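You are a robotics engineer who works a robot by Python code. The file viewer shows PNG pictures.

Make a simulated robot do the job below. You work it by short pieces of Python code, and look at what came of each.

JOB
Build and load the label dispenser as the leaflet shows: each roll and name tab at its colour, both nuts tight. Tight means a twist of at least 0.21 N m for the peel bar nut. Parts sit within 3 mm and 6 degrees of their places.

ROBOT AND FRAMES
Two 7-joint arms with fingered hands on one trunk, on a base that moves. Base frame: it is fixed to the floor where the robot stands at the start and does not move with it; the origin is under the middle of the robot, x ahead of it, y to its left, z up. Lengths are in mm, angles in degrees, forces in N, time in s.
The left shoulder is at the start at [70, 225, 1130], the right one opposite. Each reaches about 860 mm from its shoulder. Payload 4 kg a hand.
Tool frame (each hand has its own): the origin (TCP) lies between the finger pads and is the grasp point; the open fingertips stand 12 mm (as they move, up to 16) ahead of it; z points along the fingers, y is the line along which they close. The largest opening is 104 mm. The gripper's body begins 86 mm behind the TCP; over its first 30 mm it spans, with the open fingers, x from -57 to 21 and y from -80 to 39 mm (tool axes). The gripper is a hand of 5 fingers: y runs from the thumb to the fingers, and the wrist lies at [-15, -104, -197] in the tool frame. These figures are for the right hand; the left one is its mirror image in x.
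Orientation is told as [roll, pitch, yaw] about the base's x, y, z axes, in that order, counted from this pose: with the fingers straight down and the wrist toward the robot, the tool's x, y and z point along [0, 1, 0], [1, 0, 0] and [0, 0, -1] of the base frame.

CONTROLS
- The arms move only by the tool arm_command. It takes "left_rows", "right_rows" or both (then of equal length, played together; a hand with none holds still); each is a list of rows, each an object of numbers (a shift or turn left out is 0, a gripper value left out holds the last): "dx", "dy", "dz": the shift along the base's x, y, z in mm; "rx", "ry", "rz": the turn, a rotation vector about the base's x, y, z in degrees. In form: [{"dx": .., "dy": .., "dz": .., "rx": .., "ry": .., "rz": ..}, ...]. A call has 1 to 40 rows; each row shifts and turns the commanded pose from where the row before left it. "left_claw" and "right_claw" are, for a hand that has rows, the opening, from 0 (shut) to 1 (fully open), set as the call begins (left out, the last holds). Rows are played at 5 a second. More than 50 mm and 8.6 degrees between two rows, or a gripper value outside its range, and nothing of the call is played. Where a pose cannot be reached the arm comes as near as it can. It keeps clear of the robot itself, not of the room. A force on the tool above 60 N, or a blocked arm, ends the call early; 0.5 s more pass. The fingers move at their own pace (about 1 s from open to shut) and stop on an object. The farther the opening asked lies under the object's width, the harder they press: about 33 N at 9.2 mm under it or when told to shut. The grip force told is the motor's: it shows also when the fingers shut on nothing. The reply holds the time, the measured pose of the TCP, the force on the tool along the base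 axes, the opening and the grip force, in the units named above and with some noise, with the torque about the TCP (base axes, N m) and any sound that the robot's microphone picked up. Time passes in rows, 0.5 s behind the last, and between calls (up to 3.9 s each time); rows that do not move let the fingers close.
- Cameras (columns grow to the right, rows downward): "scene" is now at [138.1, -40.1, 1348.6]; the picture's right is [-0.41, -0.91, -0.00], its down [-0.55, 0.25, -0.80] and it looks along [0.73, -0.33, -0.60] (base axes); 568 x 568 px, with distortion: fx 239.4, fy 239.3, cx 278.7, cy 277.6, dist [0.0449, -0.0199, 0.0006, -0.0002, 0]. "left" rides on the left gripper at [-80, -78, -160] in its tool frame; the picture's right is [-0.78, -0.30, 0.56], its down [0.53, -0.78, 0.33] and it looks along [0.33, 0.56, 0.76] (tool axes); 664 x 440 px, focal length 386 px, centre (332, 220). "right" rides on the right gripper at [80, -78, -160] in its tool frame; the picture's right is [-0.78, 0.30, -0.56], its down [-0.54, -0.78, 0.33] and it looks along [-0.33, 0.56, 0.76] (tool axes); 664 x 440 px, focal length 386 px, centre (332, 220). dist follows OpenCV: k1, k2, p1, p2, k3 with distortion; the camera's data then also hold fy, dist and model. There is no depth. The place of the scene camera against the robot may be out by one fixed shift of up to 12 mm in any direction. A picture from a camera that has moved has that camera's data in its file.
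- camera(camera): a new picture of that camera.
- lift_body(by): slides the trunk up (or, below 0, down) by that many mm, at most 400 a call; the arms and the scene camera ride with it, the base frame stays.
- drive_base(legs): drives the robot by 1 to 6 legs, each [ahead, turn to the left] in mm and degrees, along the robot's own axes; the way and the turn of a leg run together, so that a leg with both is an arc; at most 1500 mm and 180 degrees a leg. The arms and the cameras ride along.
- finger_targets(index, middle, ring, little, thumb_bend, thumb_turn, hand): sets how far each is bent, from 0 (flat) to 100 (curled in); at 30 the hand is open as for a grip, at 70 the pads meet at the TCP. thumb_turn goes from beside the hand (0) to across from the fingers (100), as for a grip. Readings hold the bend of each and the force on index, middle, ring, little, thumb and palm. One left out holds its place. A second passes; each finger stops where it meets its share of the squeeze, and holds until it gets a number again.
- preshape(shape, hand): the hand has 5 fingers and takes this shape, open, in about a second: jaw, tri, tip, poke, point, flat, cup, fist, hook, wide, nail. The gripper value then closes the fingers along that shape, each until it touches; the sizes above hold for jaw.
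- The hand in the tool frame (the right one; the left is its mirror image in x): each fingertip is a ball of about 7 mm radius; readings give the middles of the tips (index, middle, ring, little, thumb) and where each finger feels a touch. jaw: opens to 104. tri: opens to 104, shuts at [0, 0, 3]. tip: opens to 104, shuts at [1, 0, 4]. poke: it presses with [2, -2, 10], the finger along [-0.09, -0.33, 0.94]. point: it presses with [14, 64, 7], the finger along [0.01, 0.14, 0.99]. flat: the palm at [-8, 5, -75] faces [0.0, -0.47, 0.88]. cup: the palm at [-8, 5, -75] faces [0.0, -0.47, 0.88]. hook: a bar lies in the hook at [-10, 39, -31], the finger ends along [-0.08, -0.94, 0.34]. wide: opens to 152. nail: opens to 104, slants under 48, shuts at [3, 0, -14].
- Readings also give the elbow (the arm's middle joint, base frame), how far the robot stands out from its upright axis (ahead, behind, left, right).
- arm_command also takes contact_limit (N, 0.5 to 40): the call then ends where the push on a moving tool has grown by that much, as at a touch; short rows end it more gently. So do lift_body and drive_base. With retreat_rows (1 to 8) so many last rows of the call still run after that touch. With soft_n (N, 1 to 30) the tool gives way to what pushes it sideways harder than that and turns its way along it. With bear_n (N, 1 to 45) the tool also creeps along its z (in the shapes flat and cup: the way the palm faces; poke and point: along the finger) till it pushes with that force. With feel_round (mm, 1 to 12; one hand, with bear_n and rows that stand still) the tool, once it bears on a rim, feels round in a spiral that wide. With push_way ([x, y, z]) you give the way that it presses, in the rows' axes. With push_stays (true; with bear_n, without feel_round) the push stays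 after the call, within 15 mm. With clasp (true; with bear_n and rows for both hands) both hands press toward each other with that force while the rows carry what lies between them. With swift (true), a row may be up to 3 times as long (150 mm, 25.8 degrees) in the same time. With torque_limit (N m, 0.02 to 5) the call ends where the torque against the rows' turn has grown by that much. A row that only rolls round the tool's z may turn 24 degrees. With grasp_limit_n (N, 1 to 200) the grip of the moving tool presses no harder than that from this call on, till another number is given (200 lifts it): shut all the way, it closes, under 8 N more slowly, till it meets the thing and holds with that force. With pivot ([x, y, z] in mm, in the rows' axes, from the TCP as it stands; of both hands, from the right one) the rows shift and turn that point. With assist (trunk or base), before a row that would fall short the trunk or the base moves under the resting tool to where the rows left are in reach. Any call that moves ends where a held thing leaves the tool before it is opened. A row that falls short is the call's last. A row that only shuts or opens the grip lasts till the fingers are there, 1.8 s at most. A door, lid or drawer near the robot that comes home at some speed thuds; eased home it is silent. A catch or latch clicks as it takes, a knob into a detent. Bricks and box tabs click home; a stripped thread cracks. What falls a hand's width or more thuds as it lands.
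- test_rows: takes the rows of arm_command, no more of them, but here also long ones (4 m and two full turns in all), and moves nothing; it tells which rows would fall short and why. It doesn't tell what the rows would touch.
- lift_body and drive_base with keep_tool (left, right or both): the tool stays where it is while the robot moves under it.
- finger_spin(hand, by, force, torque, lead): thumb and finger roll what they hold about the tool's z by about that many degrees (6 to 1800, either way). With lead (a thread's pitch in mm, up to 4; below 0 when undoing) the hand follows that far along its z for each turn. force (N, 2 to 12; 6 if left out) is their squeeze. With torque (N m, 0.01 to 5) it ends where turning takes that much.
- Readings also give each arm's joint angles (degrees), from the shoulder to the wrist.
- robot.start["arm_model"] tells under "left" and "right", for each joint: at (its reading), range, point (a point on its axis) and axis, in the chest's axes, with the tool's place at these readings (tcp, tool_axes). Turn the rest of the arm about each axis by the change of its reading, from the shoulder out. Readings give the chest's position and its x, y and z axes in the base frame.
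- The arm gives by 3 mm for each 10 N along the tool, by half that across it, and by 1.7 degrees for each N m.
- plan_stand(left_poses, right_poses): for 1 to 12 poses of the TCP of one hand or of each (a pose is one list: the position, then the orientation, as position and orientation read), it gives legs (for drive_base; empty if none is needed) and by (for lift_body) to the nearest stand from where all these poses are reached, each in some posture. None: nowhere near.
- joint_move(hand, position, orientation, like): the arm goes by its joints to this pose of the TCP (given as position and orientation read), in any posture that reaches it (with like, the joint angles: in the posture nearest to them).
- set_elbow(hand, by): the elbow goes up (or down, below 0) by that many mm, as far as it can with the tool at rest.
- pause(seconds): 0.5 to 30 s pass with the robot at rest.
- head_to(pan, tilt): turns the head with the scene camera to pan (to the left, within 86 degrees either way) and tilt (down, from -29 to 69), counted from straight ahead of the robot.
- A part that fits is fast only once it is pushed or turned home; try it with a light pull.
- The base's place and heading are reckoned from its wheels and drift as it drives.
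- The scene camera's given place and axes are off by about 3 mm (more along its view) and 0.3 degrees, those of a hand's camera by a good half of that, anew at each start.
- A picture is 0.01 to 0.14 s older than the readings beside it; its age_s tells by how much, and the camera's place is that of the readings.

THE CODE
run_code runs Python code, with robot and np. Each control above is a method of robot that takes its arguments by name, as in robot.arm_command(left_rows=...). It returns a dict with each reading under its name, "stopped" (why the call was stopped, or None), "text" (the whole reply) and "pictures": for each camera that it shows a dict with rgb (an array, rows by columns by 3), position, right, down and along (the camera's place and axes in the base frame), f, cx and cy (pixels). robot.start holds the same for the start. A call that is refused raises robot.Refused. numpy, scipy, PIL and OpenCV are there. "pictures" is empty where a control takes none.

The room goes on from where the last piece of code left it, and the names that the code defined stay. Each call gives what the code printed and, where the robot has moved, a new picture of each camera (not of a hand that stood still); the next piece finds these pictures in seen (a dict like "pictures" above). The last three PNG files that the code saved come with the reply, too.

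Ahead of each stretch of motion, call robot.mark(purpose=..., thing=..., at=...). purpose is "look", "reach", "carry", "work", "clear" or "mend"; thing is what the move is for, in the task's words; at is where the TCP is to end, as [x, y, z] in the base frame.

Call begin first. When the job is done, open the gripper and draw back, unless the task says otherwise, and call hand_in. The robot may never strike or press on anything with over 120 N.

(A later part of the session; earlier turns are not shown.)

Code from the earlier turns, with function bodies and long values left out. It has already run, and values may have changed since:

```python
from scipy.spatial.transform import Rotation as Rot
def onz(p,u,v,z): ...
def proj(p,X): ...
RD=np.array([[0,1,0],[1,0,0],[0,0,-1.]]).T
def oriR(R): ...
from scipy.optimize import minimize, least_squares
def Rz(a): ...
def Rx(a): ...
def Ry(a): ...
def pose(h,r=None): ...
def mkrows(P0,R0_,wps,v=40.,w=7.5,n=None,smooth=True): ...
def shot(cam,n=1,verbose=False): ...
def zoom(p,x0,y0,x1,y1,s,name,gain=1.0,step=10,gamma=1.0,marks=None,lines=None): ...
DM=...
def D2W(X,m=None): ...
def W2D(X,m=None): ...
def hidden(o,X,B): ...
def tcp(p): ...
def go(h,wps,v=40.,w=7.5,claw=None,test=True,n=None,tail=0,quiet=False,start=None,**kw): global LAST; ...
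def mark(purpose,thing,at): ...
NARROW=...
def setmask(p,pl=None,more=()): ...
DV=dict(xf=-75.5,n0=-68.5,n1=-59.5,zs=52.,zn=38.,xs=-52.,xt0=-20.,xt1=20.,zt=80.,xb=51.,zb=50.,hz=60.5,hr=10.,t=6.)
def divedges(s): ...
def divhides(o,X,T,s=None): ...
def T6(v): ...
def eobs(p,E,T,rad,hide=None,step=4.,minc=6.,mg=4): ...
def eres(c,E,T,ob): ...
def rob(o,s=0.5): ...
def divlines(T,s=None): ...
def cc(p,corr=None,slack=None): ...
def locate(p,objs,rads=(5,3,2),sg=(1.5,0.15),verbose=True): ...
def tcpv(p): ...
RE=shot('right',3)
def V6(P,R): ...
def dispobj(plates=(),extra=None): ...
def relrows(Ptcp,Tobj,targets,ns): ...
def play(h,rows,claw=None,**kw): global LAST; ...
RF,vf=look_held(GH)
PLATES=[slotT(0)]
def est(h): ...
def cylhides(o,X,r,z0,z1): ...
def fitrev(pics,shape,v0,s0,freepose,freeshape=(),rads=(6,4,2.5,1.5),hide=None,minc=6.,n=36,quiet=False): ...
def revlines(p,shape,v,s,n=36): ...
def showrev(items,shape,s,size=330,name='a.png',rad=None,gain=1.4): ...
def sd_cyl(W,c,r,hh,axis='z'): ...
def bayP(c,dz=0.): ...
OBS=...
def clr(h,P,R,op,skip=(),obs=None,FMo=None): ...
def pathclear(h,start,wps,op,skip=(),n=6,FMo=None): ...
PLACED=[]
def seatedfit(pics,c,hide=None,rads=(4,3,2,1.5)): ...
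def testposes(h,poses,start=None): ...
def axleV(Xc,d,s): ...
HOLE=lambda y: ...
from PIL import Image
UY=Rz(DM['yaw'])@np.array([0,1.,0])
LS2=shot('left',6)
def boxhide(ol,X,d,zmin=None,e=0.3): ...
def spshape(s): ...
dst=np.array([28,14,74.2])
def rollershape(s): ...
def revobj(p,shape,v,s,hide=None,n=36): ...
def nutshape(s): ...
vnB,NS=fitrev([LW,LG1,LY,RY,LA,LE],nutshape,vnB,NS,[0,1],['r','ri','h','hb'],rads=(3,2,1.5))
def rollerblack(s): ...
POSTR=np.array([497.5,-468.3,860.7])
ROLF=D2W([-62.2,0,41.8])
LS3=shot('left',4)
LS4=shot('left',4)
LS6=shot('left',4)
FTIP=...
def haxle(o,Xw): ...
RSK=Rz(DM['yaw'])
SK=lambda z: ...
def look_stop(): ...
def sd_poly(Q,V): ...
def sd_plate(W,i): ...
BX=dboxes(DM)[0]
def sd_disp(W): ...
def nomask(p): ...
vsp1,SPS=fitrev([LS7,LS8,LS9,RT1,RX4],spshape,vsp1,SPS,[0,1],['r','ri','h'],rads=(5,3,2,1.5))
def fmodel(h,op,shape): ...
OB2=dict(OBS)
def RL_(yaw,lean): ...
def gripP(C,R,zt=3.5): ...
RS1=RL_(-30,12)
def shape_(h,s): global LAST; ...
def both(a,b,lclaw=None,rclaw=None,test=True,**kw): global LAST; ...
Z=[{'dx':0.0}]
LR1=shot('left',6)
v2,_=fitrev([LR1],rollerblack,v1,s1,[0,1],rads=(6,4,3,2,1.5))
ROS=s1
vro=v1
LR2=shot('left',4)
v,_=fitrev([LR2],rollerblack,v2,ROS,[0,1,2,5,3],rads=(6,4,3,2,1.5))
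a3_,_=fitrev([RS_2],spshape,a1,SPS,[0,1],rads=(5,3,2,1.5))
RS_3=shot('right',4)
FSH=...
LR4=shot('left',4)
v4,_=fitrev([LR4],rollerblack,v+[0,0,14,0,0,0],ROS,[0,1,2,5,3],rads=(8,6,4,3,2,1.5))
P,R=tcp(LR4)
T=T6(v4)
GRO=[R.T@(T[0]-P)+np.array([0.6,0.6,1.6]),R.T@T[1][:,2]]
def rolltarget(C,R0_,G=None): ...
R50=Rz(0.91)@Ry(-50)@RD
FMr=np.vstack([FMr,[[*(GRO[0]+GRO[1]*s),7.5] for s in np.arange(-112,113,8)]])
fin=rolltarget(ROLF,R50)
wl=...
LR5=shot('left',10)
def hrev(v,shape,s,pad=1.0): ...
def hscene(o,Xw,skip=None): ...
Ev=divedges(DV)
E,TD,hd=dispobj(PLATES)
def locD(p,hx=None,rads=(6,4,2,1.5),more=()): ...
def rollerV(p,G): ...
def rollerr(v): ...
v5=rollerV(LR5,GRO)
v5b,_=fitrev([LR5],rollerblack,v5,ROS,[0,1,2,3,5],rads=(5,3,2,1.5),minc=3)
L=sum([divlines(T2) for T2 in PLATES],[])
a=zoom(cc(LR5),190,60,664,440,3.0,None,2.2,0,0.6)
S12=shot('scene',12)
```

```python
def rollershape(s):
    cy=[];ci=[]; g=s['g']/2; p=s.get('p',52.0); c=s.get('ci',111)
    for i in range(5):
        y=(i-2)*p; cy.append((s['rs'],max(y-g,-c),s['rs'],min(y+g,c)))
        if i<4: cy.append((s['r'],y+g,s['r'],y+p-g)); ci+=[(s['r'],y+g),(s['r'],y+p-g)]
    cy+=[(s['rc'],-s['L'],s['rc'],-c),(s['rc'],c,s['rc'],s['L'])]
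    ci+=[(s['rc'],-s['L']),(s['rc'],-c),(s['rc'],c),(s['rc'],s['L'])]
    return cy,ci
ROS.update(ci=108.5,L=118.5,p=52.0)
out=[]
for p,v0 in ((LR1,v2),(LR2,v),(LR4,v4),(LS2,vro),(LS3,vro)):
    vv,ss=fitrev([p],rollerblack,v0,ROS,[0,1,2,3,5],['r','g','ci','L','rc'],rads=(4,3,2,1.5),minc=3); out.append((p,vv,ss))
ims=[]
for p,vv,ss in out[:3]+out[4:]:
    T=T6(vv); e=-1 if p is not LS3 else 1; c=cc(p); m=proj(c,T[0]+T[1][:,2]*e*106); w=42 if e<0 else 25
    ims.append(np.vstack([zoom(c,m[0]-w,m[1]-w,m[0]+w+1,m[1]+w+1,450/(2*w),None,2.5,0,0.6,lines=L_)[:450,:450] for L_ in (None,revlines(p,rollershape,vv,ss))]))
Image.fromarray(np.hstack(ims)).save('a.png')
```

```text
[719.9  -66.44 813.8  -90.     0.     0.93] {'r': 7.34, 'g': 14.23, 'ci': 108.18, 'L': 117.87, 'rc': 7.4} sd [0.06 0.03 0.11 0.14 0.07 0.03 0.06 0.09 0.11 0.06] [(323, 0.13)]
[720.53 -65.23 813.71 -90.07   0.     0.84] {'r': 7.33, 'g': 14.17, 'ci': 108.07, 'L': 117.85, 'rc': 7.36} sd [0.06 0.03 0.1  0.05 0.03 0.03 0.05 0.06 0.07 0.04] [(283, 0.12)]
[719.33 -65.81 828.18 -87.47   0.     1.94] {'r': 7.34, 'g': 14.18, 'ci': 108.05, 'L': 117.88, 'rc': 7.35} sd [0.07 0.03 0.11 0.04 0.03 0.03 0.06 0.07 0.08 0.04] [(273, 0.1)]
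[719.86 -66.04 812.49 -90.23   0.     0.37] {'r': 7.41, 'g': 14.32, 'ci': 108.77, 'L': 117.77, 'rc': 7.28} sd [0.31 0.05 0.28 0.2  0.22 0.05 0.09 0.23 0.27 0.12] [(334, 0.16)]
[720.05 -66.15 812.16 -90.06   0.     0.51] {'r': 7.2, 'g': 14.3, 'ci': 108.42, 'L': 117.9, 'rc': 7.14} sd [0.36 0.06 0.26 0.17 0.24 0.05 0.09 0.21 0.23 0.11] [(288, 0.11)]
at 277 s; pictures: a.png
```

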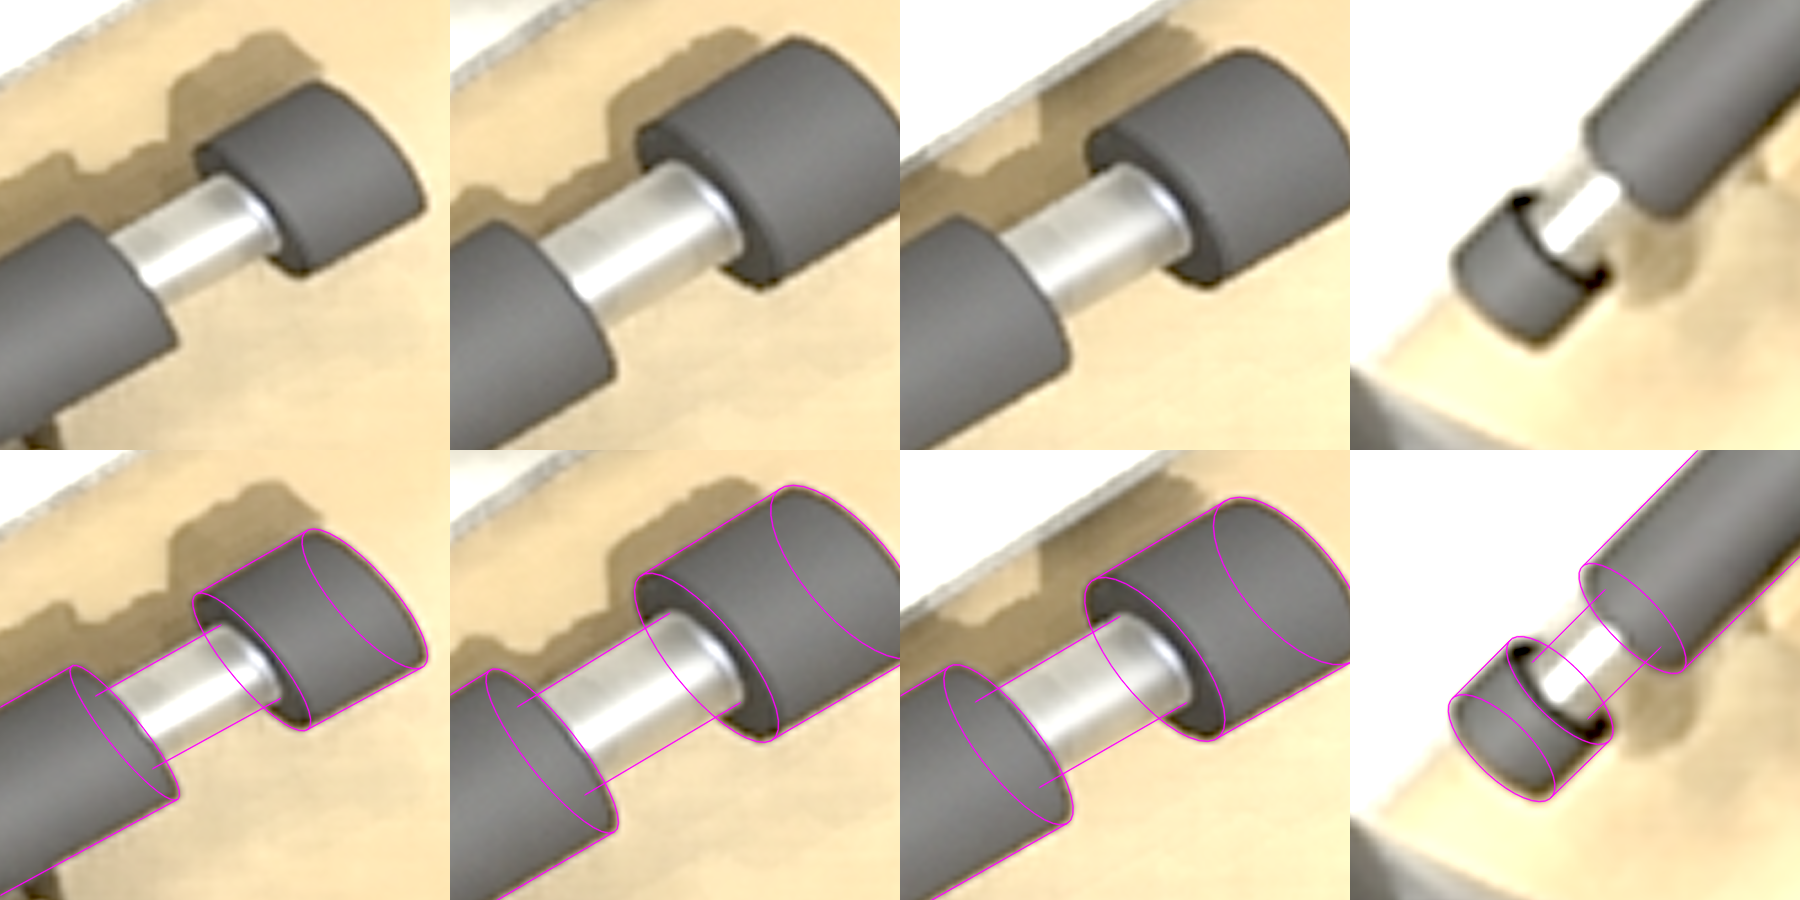

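```python
ROS.update(r=7.35,g=14.2,ci=108.1+0.3,L=117.9+0.3,rc=7.37,p=52.14)
def fitplate(p,i,hx,rads=(4,3,2,1.5),xmax=-45,zmin=15,free=(1,)):
    T0=PLATES_BY[i]; Ek=Ev[(Ev[:,:,0].min(1)<xmax)]
    x=np.zeros(3); c=cc(p)
    for rad in rads:
        T=(T0[0]+RSK@x,T0[1])
        def hp(o,Xw,X):
            hh=hidden(W2D(o),W2D(Xw),BX)|hx(o,Xw)|divhides(o,Xw,T)|(X[:,0]>xmax)|(X[:,2]<zmin)
            for j,T2 in PLATES_BY.items():
                if j!=i: hh|=divhides(o,Xw,T2)
            return hh
        ob=eobs(p,Ek,T,rad,hp,step=1.5,minc=3,mg=2)
        def res(y):
            xx=x.copy(); xx[list(free)]=y; return np.r_[rob(eres(c,Ek,(T0[0]+RSK@xx,T0[1]),ob),0.5),y*0.2]
        r=least_squares(res,x[list(free)]); x[list(free)]=r.x
    print('plate',i,'y',round(W2D(T0[0])[1]+x[1],2),'off',x,'n',len(ob[0])); return (T0[0]+RSK@x,T0[1])
PLATES_BY={int(round(2-W2D(T[0])[1]/52.14)):T for T in PLATES}; print({k:W2D(T[0]).round(2).tolist() for k,T in PLATES_BY.items()})
def look_roller(p,G,v0=None):
    setmask(p,NARROW,FSH); p.setdefault('slack',np.zeros(6))
    v=rollerV(p,G); locD(p,hrev(v,rollershape,ROS,2.5),rads=(5,3,2,1.5))
    v=rollerV(p,G); v,_=fitrev([p],rollerblack,v,ROS,[0,1,2,3,5],rads=(5,3,2,1.5),minc=3,hide=hscene); rollerr(v)
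    hx=hrev(v,rollershape,ROS,1.5); Ts=[fitplate(p,i,hx) for i in (0,2,3,4)]
    L=revlines(p,rollershape,v,ROS)+sum([divlines(T2) for T2 in Ts],[]); c=cc(p); ims=[]
    for y,w in ((108,32),(-106,52)):
        m=proj(c,(D2W([-66,y,50])+T6(v)[0]+T6(v)[1][:,2]*y)/2)
        ims.append(np.vstack([zoom(c,m[0]-w,m[1]-w,m[0]+w+1,m[1]+w+1,600/(2*w),None,2.2,0,0.6,lines=L_)[:600,:600] for L_ in (None,L)]))
    Image.fromarray(np.hstack(ims)).save('a.png')
    P,R=tcpv(p); T=T6(v); G2=[R.T@(T[0]-P),R.T@T[1][:,2]]; print('in hand',G2[0]+26*G2[1],G2[1]); return v,G2
P,R=tcpv(LR5); T=T6(v5b); G5_=[R.T@(T[0]-P),R.T@T[1][:,2]]
v5c,G5c=look_roller(LR5,G5_)
```

```text
{0: [-0.08, 104.29, 0.27], 1: [-0.08, 52.14, 0.27], 2: [-0.08, -0.0, 0.27], 3: [-0.08, -52.14, 0.27], 4: [-0.08, -104.29, 0.27]}
left n 462 med 0.31 slack [-0.07  0.56  1.09 -0.21 -0.15  0.01]
[ 522.34 -339.71  872.42  -88.8     0.      1.51] {} sd [0.06 0.03 0.04 0.02 0.04] [(259, 0.19)]
roller ends [-4.21 -0.5  25.93] [-2.04 -0.44 21.59]
plate 0 y 103.7 off [ 0.   -0.59  0.  ] n 65
plate 2 y -0.09 off [ 0.   -0.09  0.  ] n 77
plate 3 y -52.34 off [ 0.  -0.2  0. ] n 79
plate 4 y -104.34 off [ 0.   -0.05  0.  ] n 57
in hand [ 0.51 -0.85  5.93] [ 1.    0.   -0.07]
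at 277 s; pictures: a.png
```

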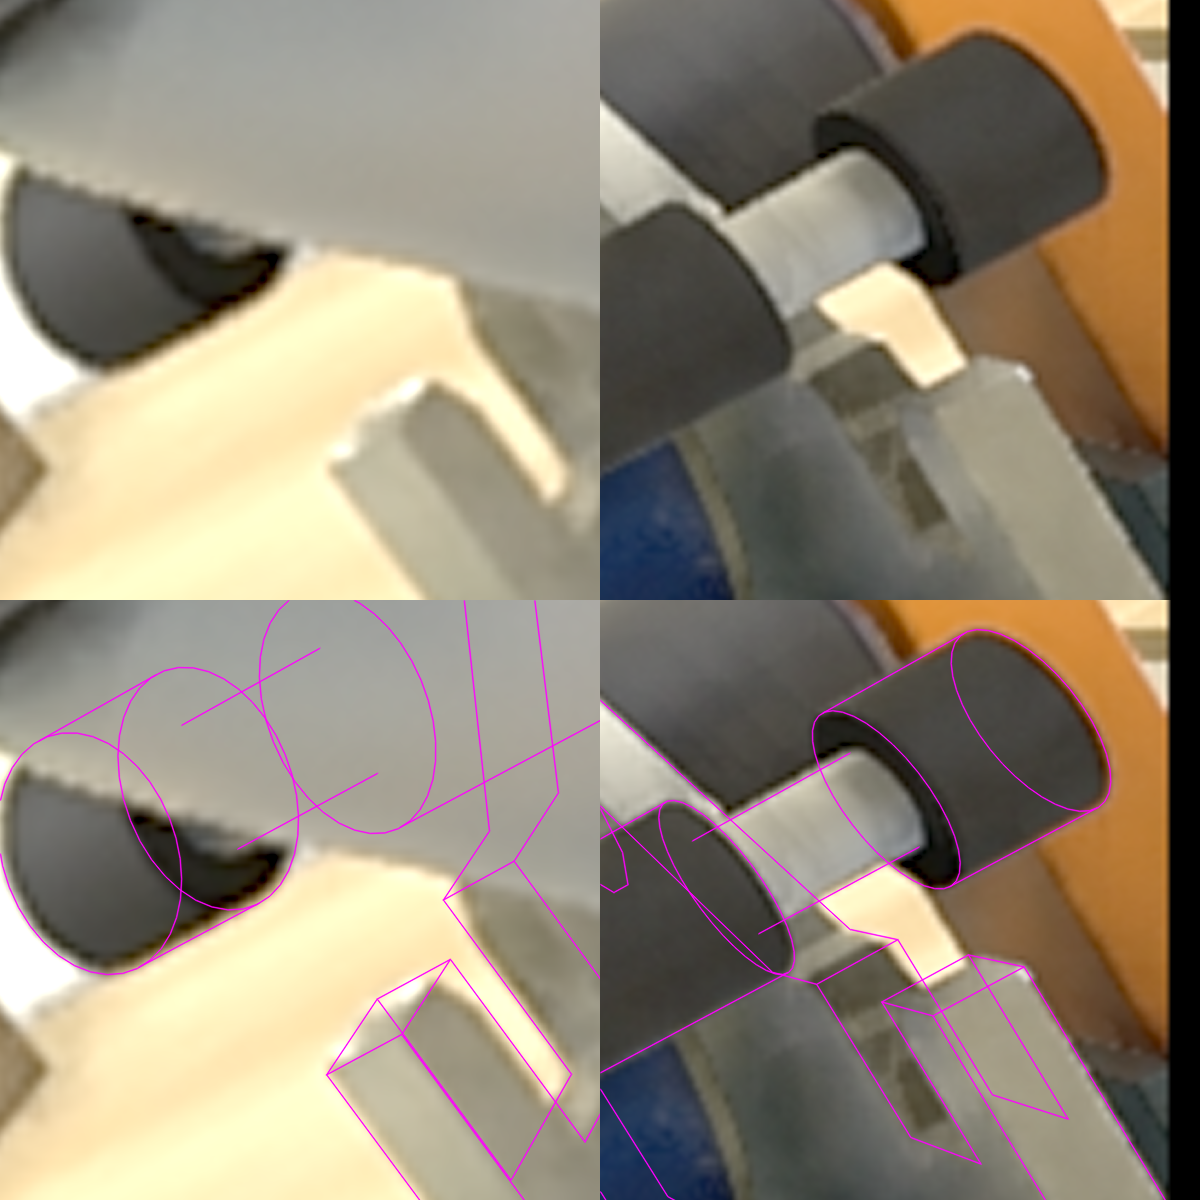

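```python
def rollrows(p,v,targets,ns):
    P,R=tcpv(p); T=T6(v); a=T[1][:,2]; ax=np.cross(a,UY); dR=Rot.from_rotvec(ax/np.linalg.norm(ax)*np.arcsin(np.linalg.norm(ax))).as_matrix()
    return relrows(P,T,[(t,dR@T[1]) for t in targets],ns)
rows=rollrows(LR5,v5c,[D2W([-62.2,-0.3,41.8+15])],[4])
r=play('left',rows,contact_limit=2.0)
LR6=shot('left',8); LR6['slack']=LR5['slack'].copy(); v6,G6=look_roller(LR6,G5c)
```

```text
t=278.3 stopped=None base=[111.3, -342.1, 9.4] chest=[113.7, -344.9, 1279.3]
 left: P=[521.0, -313.6, 867.5] o=[-3.5, -50.0, 0.5] F=[0.3, -0.2, -1.0] M=[0.02, 0.01, 0.01] w=10.6 gf=13.0 ff=[4.4, 4.8, 0.1, 0.0, 9.9, 0.0] q=[12.5, 21.2, -82.2, 102.0, -74.3, -69.0, 98.7]
   left_touch : [[-8.1, 6.2, 4.8], [9.1, 7.3, 5.1], None, None, [0.5, -7.0, 5.2]]
   right_touch : [[0.9, 9.6, 4.7], None, None, None, [1.9, -10.1, 3.6]]
left n 429 med 0.25 slack [-0.73 -0.66  1.02 -0.07 -0.02 -0.01]
[ 525.67 -338.49  862.92  -88.35    0.      0.89] {} sd [0.06 0.03 0.04 0.03 0.04] [(241, 0.24)]
roller ends [ 0.26  0.65 17.25] [ 0.18  0.73 11.26]
plate 0 y 103.52 off [ 0.   -0.76  0.  ] n 69
plate 2 y -0.07 off [ 0.   -0.07  0.  ] n 67
plate 3 y -52.25 off [ 0.   -0.11  0.  ] n 79
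plate 4 y -104.31 off [ 0.   -0.02  0.  ] n 56
in hand [ 0.81 -1.04  6.02] [ 1.    0.02 -0.08]
at 278 s; pictures: scene, left, a.png
```

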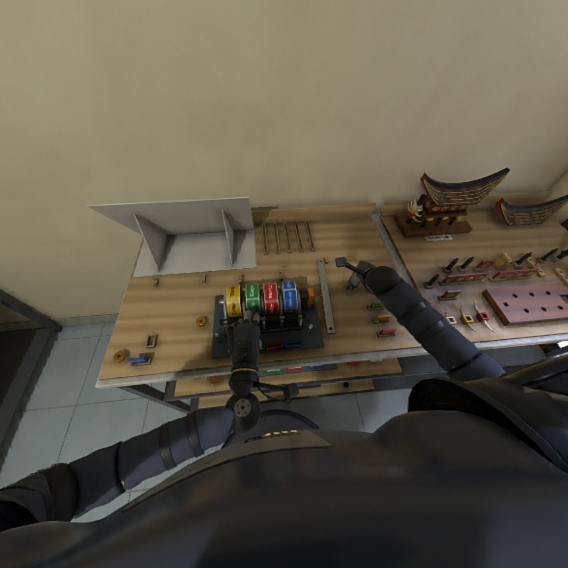

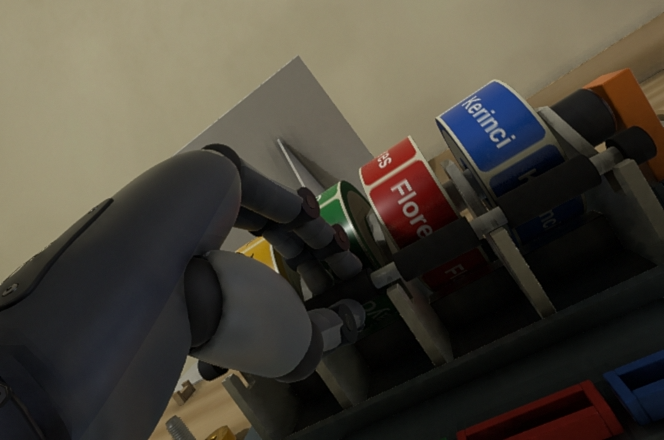

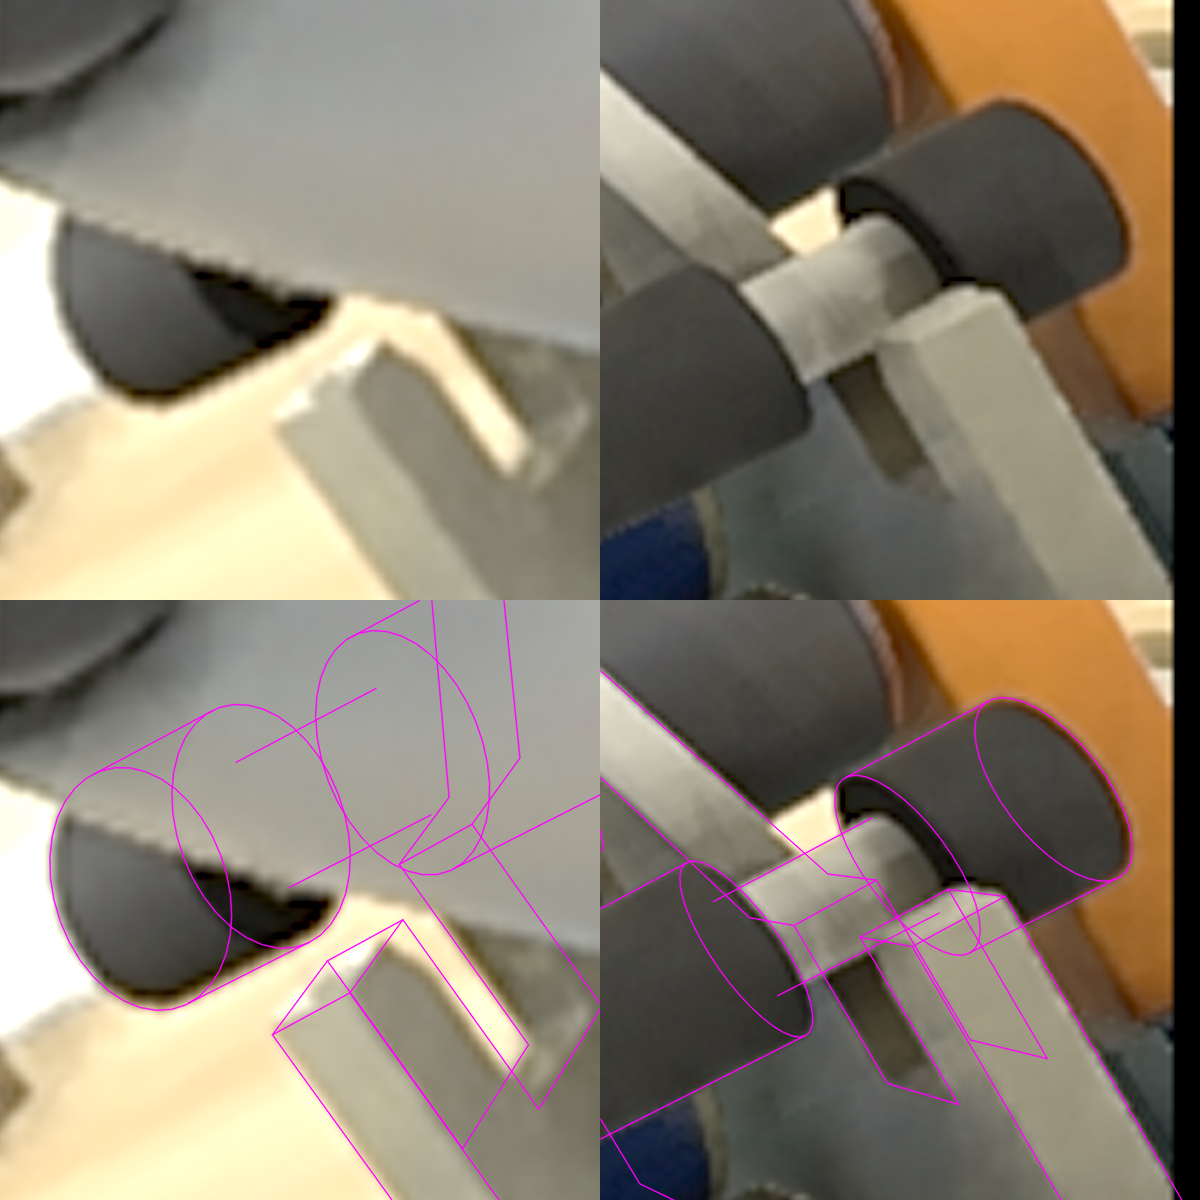

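```python
rows=rollrows(LR6,v6,[D2W([-62.2,-0.3,41.8+11.5]),D2W([-62.2,-0.3,41.8+2]),D2W([-62.2,-0.3,41.8-2.5])],[2,3,3])
r=play('left',rows,contact_limit=2.5)
LR7=shot('left',8); LR7['slack']=LR6['slack'].copy(); v7,G7=look_roller(LR7,G6)
```

```text
t=280.6 stopped=stopped in row 8 (left hand): the force on the tool changed by as much as was asked; the commanded pose now lies on the row's line, as far along as the tool got base=[111.3, -342.1, 9.4] chest=[113.5, -344.8, 1279.3]
 left: P=[519.8, -314.5, 852.8] o=[-6.4, -50.3, 2.7] F=[-0.1, 0.8, 0.4] M=[-0.01, -0.08, 0.04] w=10.5 gf=12.9 ff=[5.0, 5.3, 0.1, 0.0, 9.4, 0.0] q=[12.0, 20.6, -82.3, 98.6, -76.4, -68.4, 103.8]
   left_touch : [[-8.3, 6.4, 5.4], [8.9, 7.3, 5.7], None, None, [0.2, -7.7, 5.4]]
   right_touch : [[0.8, 8.5, 4.7], None, None, None, [0.8, -9.6, 3.0]]
   stopped in row 8 (left hand) : the force on the tool changed by as much as was asked; the commanded pose now lies on the row's line, as far along as the tool got
left n 478 med 0.27 slack [ 0.14 -0.32  1.03 -0.2  -0.1   0.13]
[ 525.98 -339.53  848.76  -89.97    0.      0.86] {} sd [0.07 0.03 0.04 0.03 0.05] [(188, 0.21)]
roller ends [ 0.61 -0.35  0.16] [ 0.42 -0.35  0.05]
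plate 0 y 104.03 off [ 0.   -0.26  0.  ] n 44
plate 2 y -0.1 off [ 0.  -0.1  0. ] n 78
plate 3 y -52.3 off [ 0.   -0.16  0.  ] n 90
plate 4 y -104.31 off [ 0.   -0.02  0.  ] n 75
in hand [ 0.89 -0.79  6.19] [ 1.    0.02 -0.08]
at 281 s; pictures: scene, left, a.png
```

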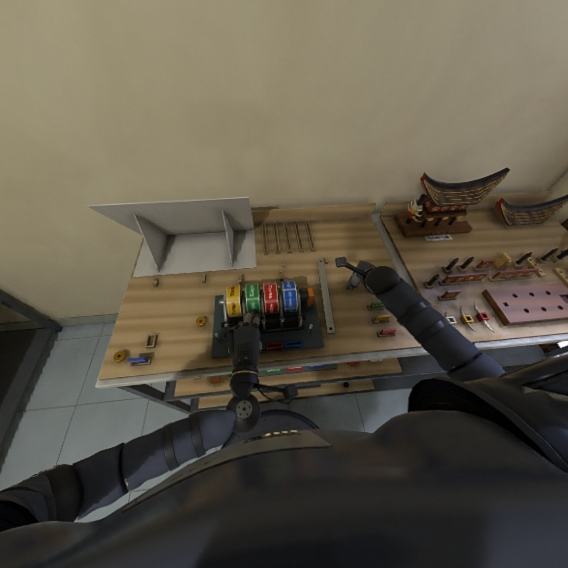

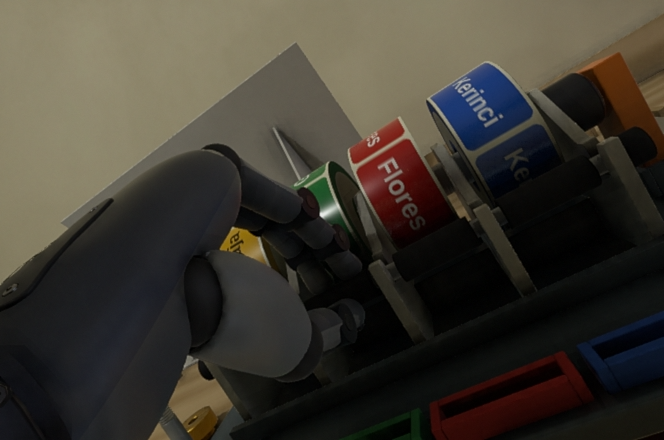

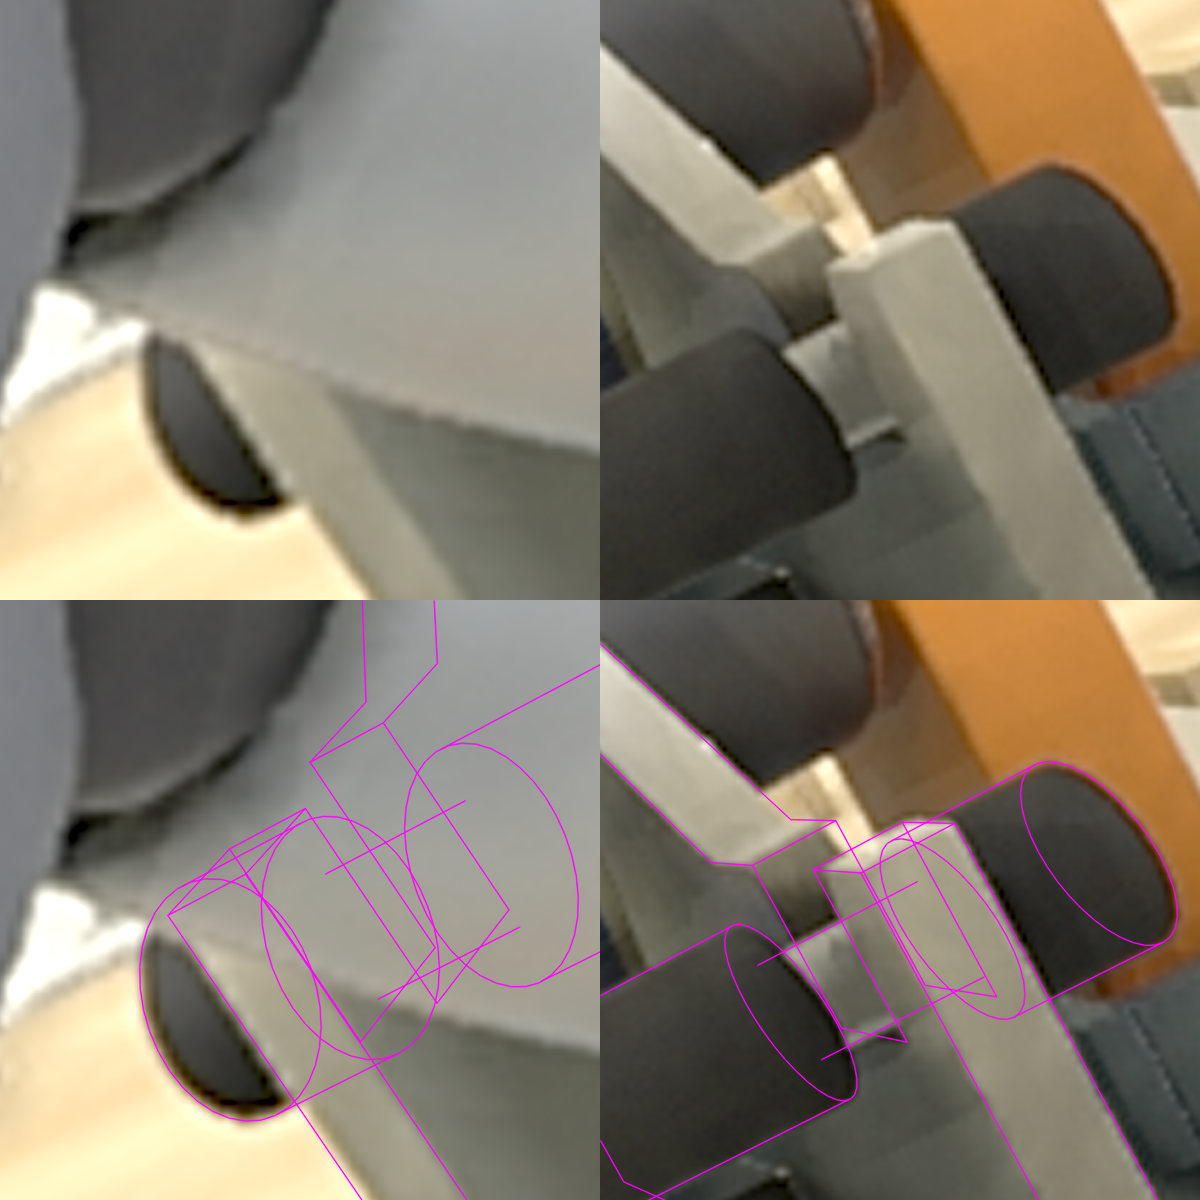

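```python
OBS['roller']=lambda W:sd_cyl(W,ROLF,7.4,118,'y'); OBS['postL']=OB2['postL']; OBS['postR']=OB2['postR']
for p in (LS4,LS6):
    p['slack']=np.zeros(6); setmask(p,NARROW,FTIP+[np.array([[310,255],[440,255],[440,350],[310,350]])])
    locate(p,[revobj(p,nutshape,vnB,NS),revobj(p,rollerblack,vro,ROS),dispobj(PLATES)],rads=(9,7,5,3,2,1.5))
X=onz(cc(LS6),321.5,414,808.2); print(X)
vnA,_=fitrev([LS4,LS6,RE,RF],nutshape,[X[0],X[1],794,0,0,0],NS,[0,1],rads=(5,3,2,1.5))
showrev([(p,vnA) for p in (LS4,LS6,RE,RF)],nutshape,NS,size=300,name='a.png')
sl=tcpv(LR7); sl=((sl[0]+pose('left')[0])/2,sl[1]); sr=est('right')
RNA=Rz(20)@RD; PNA=gripP([vnA[0],vnA[1],803.8],RNA,3.3)
wl=[(sl[0]-sl[1][:,2]*22+[0,0,2],sl[1]),(sl[0]-sl[1][:,2]*50+[0,10,12],sl[1]),(np.array([470,-190,915.]),Rz(5)@Ry(-32)@RD),(np.array([470,-20,890.]),Rz(15)@Ry(-10)@RD),(PNA+[0,0,45],RNA)]
print(pathclear('left',sl,wl,19,skip=('roller',),FMo=fmodel('left',19,'tri')),clr('left',PNA+[0,0,45],RNA,104,FMo=fmodel('left',104,'tip')),clr('left',PNA,RNA,44,skip=('nutA',),FMo=fmodel('left',44,'tip')))
P,R=tcp(RS_3); nomask(RS_3)
FSR=[np.array([[312,272],[350,225],[430,160],[430,290],[360,290],[348,280]]),np.array([[298,312],[318,305],[345,313],[360,305],[360,380],[300,350]])]
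setmask(RS_3,None if False else NARROW,FSR)
aS,_=fitrev([RS_3],spshape,a3_,SPS,[0,1],rads=(4,3,2,1.5),minc=3); GSP=[R.T@(aS[:3]-P),R.T@np.array([0,0,1.])]; print(GSP)
def sptarget(Xb,R0_,G):
    a=R0_@G[1]; ax=np.cross(a,[0,0,1.]); n=np.linalg.norm(ax); R=Rot.from_rotvec(ax/max(n,1e-9)*np.arcsin(n)).as_matrix()@R0_
    return np.array(Xb,float)-R@G[0],R
wr=[(sr[0]+[-1,1,16],sr[1]),sptarget([600,-590,855],RS1,GSP),sptarget([520,-500,876],RS1,GSP),sptarget([POSTR[0],POSTR[1],869],RS1,GSP)]
FMs=np.vstack([fmodel('right',17,'tip'),[[*(GSP[0]+GSP[1]*s),10] for s in (8,18)]])
print(pathclear('right',sr,wr[1:],17,skip=('sp',),FMo=FMs))
a=Z*2+mkrows(*sl,wl,[8,14,35,42,28]); b=Z*5+mkrows(*sr,wr,[8,25,28,12],n=len(a)-5)
print(len(a),len(b),robot.test_rows(left_rows=a+Z*(len(b)-len(a)),right_rows=b)['text'][:100])
```

```text
left n 378 med 0.24 slack [-0.24  2.78  0.1   0.13 -0.01  0.24]
left n 353 med 0.25 slack [-0.4   1.35  1.27  0.11 -0.02  0.21]
[476.96  54.94 808.2 ]
[477.2   56.01 794.     0.     0.     0.  ] {} sd [0.05 0.05] [(85, 0.37), (79, 0.36), (70, 0.6), (39, 0.84)]
(2.7, 'green', 6, 0, np.float64(0.17)) (34.7, 'btab', 24) (1.6, 'table', 0)
[ 647.94 -627.04  794.      0.      0.      0.  ] {} sd [0.06 0.06] [(65, 0.24)]
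[array([-4.33, -1.46, 21.88]), array([ 0.21,  0.  , -0.98])]
(6.0, 'postR', 38, 2, np.float64(1.0))
21 21 every row is in reach
left fingertips at the last pose, as now bent (base frame): [[489.0, 51.0, 849
at 281 s; pictures: scene, a.png
```

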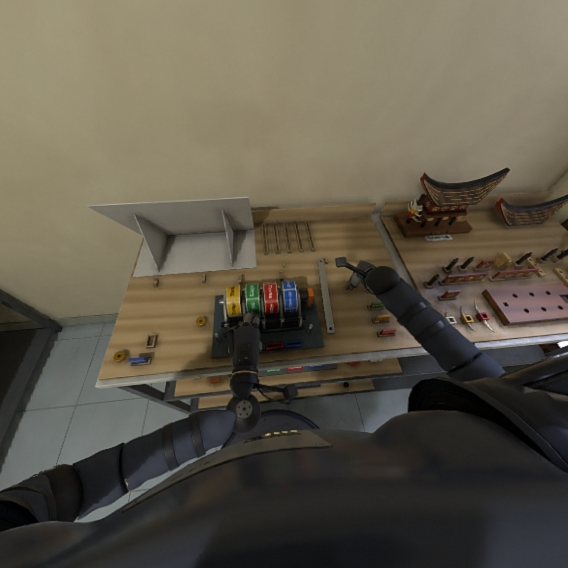

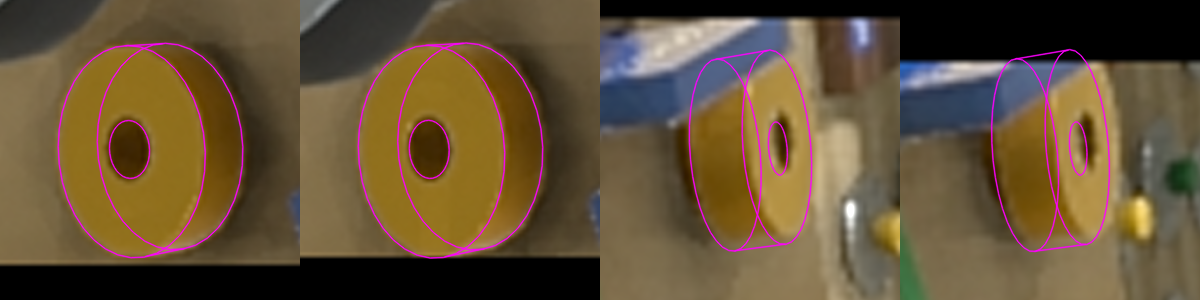

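```python
mark('carry','spacer',gripP([POSTR[0],POSTR[1],826.3],RS1))
r=both(a,b,lclaw=0.19)
RS_4=shot('right',8); LN1=shot('left',6); S13=shot('scene',8)
zoom(S13,205,260,345,365,8,'b.png',1.5,0,0.75);
```

```text
t=285.9 stopped=None base=[111.3, -342.1, 9.4] chest=[112.8, -344.1, 1278.7]
 left: P=[477.0, 56.8, 852.4] o=[-0.6, 0.2, 20.0] F=[1.1, -0.1, -0.5] M=[0.0, -0.02, -0.04] w=20.7 gf=0.1 ff=[0.0, 0.0, 0.1, 0.0, 0.0, 0.0] q=[18.4, 73.1, -56.9, 120.1, 15.8, -53.9, 78.9]
 right: P=[498.9, -468.9, 891.8] o=[12.1, -0.2, -30.2] F=[0.6, 0.1, -0.3] M=[0.05, -0.01, -0.01] w=13.5 gf=13.2 ff=[12.5, 0.0, 0.1, 0.0, 12.5, 0.0] q=[-12.4, 23.7, -29.6, 137.3, -19.7, -93.7, 75.7]
   right_touch : [[0.7, 8.8, 3.8], None, None, None, [1.0, -9.8, 3.6]]
at 286 s; pictures: scene, right, left, b.png
```

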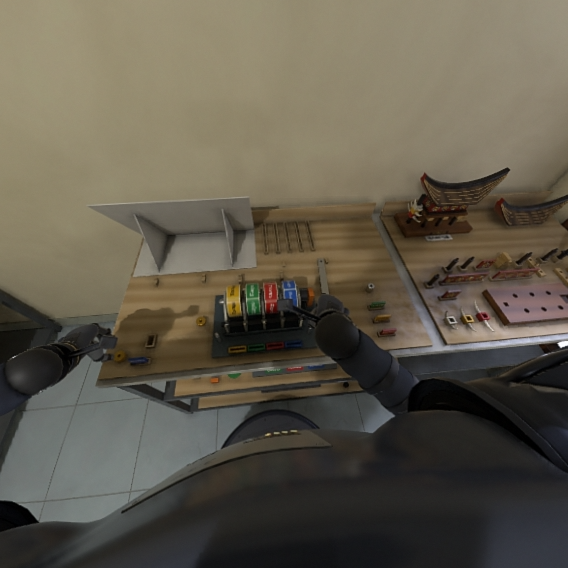

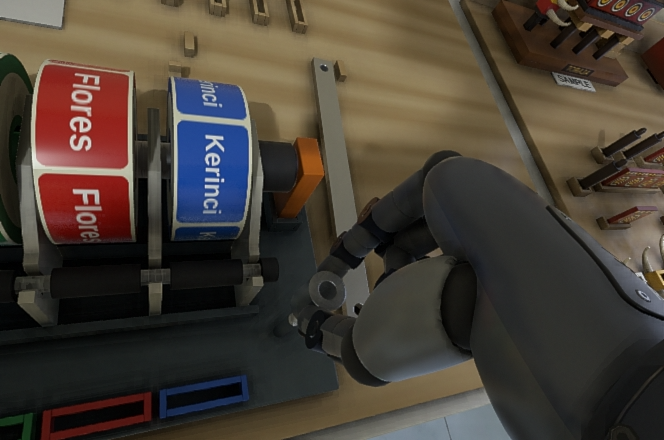

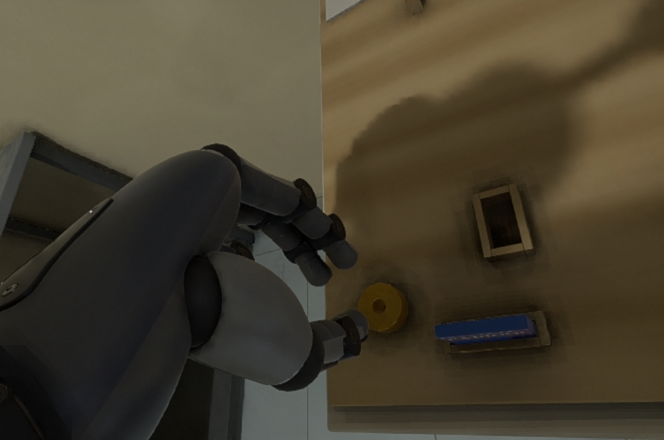

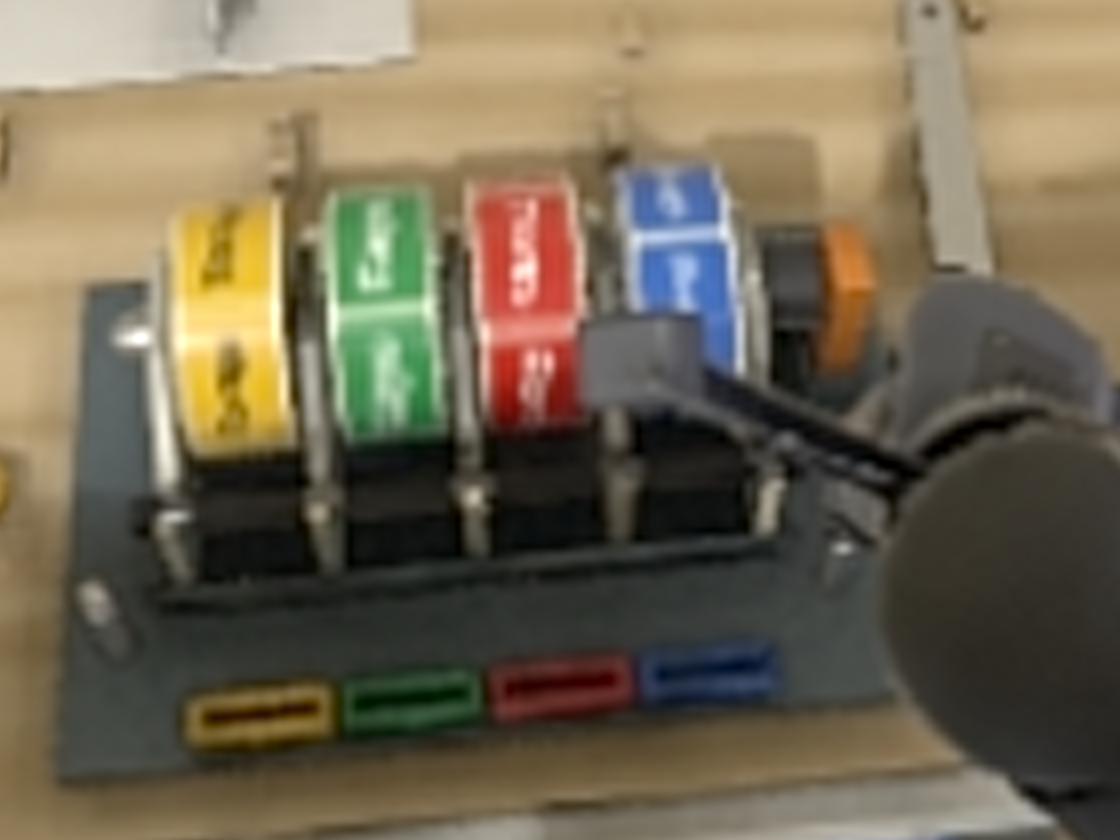

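```python
print(NARROW if not hasattr(NARROW,'shape') else NARROW.tolist())
def postshape(s): return [(4,0,4,52),(4,52,2.8,53.8)],[(2.8,53.8),(4,0)]
VRF=axleV(D2W([-61.8,-0.35,41.9]),UY,0)
def hextra(o,Xw):
    hh=hrev(VRF,rollershape,ROS,0.5)(o,Xw); T=T6(np.r_[SK(0),0,0,DM['yaw']])
    hh|=boxhide((o-T[0])@T[1],(Xw-T[0])@T[1],dst,None,e=-1); Rb=Rz(DM['yaw'])@Rx(90); c=HOLE(-119)
    return hh|cylhides((o-c)@Rb,(Xw-c)@Rb,16,-13,13)
def look_sp(p,G,Pp,fit=True):
    setmask(p,NARROW,FSR); p.setdefault('slack',np.zeros(6))
    def vv():
        P,R=tcpv(p); a=R@G[1]; x=np.cross([0,1.,0],a); x/=np.linalg.norm(x); return V6(P+R@G[0],np.array([x,np.cross(a,x),a]).T)
    hs=hrev(vv(),spshape,SPS,2)
    locD(p,lambda o,Xw:hs(o,Xw)|hextra(o,Xw),rads=(6,4,2,1.5),more=[revobj(p,rollerblack,VRF,ROS,hide=hscene)])
    v=vv()
    if fit: v,_=fitrev([p],spshape,v,SPS,[0,1],rads=(3,2,1.5),minc=3)
    T=T6(v); print('spacer bottom - post top',T[0]-Pp,'top',T[0]+T[1][:,2]*27.4-Pp,'tcp',tcpv(p)[0])
    c=cc(p); m=proj(c,T[0]+[0,0,0]); w=50; vp=np.r_[Pp[:2],806.9,0,0,0]
    Image.fromarray(np.hstack([zoom(c,m[0]-w,m[1]-w,m[0]+w+1,m[1]+w+1,800/(2*w),None,2.4,0,0.65,lines=L_)[:800,:800] for L_ in (None,revlines(p,spshape,v,SPS)+revlines(p,postshape,vp,{}))])).save('a.png')
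    return v
vs4=look_sp(RS_4,GSP,POSTR)
for c_ in ('red','blue'): seatedfit([RS_4],c_,hide=hextra)
```

```text
[(313, 262), (335, 222), (360, 190), (380, 186), (425, 160), (445, 150), (480, 158), (555, 203), (664, 283), (664, 440), (520, 440), (472, 352), (430, 370), (385, 392), (355, 385), (335, 368), (305, 360), (295, 330), (310, 313), (355, 322), (368, 293), (345, 290)]
right n 925 med 0.3 slack [-1.33 -1.64 -0.66 -0.1   0.08 -0.16]
[ 499.1  -467.44  869.83   -0.17    0.08   -0.  ] {} sd [0.06 0.06] [(61, 0.24)]
spacer bottom - post top [1.6  0.86 9.13] top [ 1.64  0.95 36.53] tcp [ 499.92 -468.77  892.14]
red y off 1.76
blue y off -1.32
at 286 s; pictures: a.png
```

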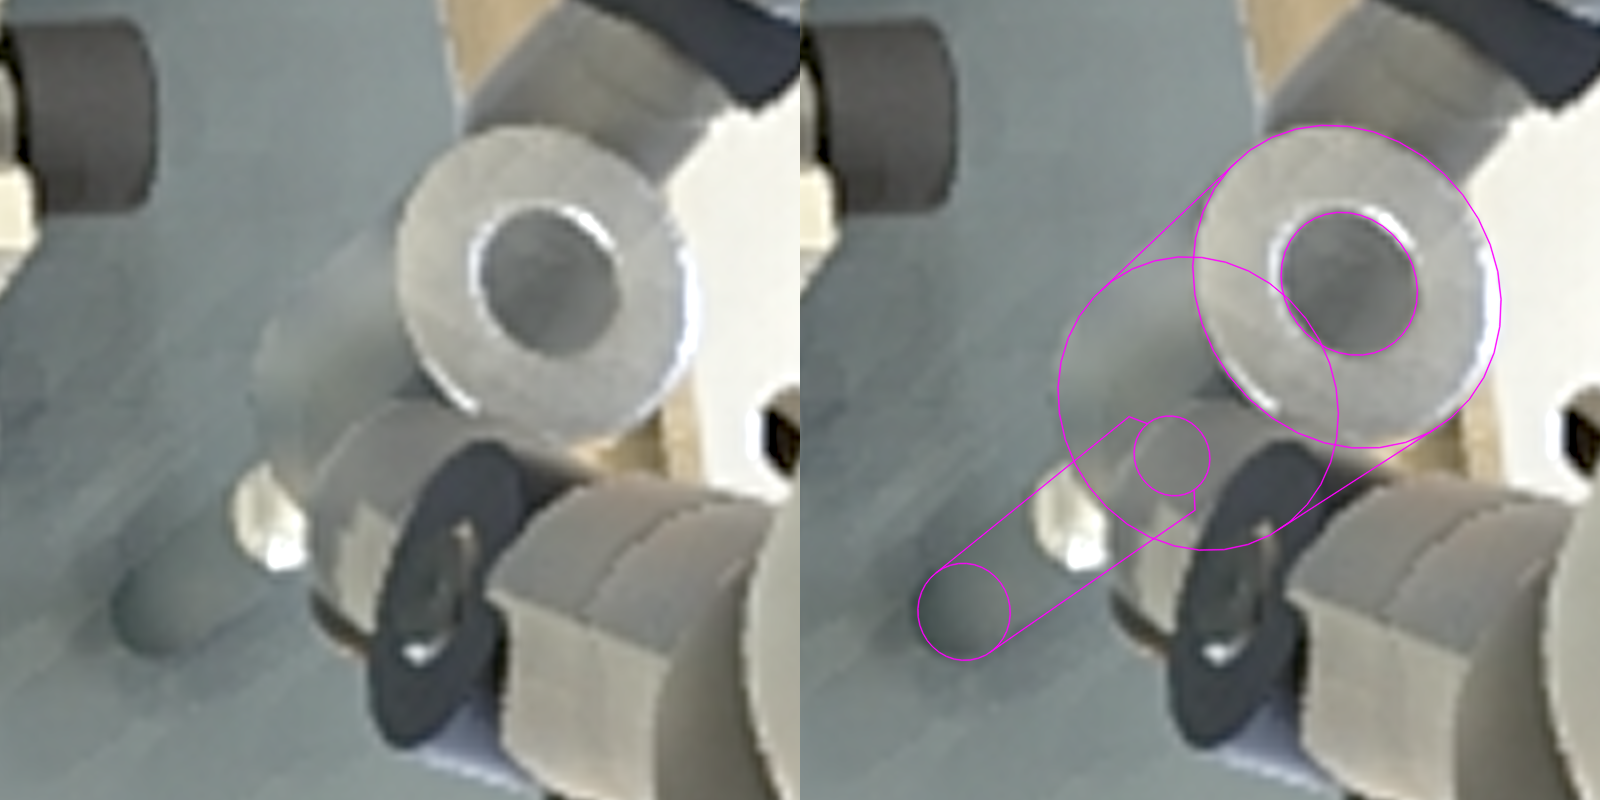

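```python
rows=[{'dx':-1.0,'dy':-0.3,'dz':-2.5}]*2+[{'dz':-2.5}]*4+[{'dz':-5.}]*9+[{'dz':-1.6}]*4
print(robot.test_rows(right_rows=rows)['text'][:30])
r=play('right',rows,contact_limit=2.5)
RS_5=shot('right',6); RS_5['slack']=RS_4['slack'].copy(); vs5=look_sp(RS_5,GSP,POSTR)
```

```text
every row is in reach
right fi
t=290.0 stopped=stopped in row 18 (right hand): the force on the tool changed by as much as was asked; the commanded pose now lies on the row's line, as far along as the tool got base=[111.3, -342.1, 9.4] chest=[113.1, -344.8, 1278.6]
 right: P=[498.1, -469.4, 829.5] o=[12.1, -0.2, -30.0] F=[0.6, 0.8, 1.3] M=[-0.01, -0.02, 0.0] w=13.4 gf=13.3 ff=[12.7, 0.0, 0.0, 0.0, 12.8, 0.0] q=[-15.7, 25.0, -31.2, 127.7, -22.2, -82.3, 82.0]
   right_touch : [[-0.2, 9.1, 3.8], None, None, None, [0.0, -9.6, 2.4]]
   stopped in row 18 (right hand) : the force on the tool changed by as much as was asked; the commanded pose now lies on the row's line, as far along as the tool got
right n 760 med 0.34 slack [-1.67 -2.03 -1.36 -0.21  0.02 -0.19]
[ 497.02 -468.06  808.21   -0.2     0.15    0.  ] {} sd [0.08 0.06] [(57, 0.36)]
spacer bottom - post top [ -0.48   0.24 -52.49] top [ -0.41   0.34 -25.09] tcp [ 498.57 -469.03  830.52]
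at 290 s; pictures: scene, right, a.png
```

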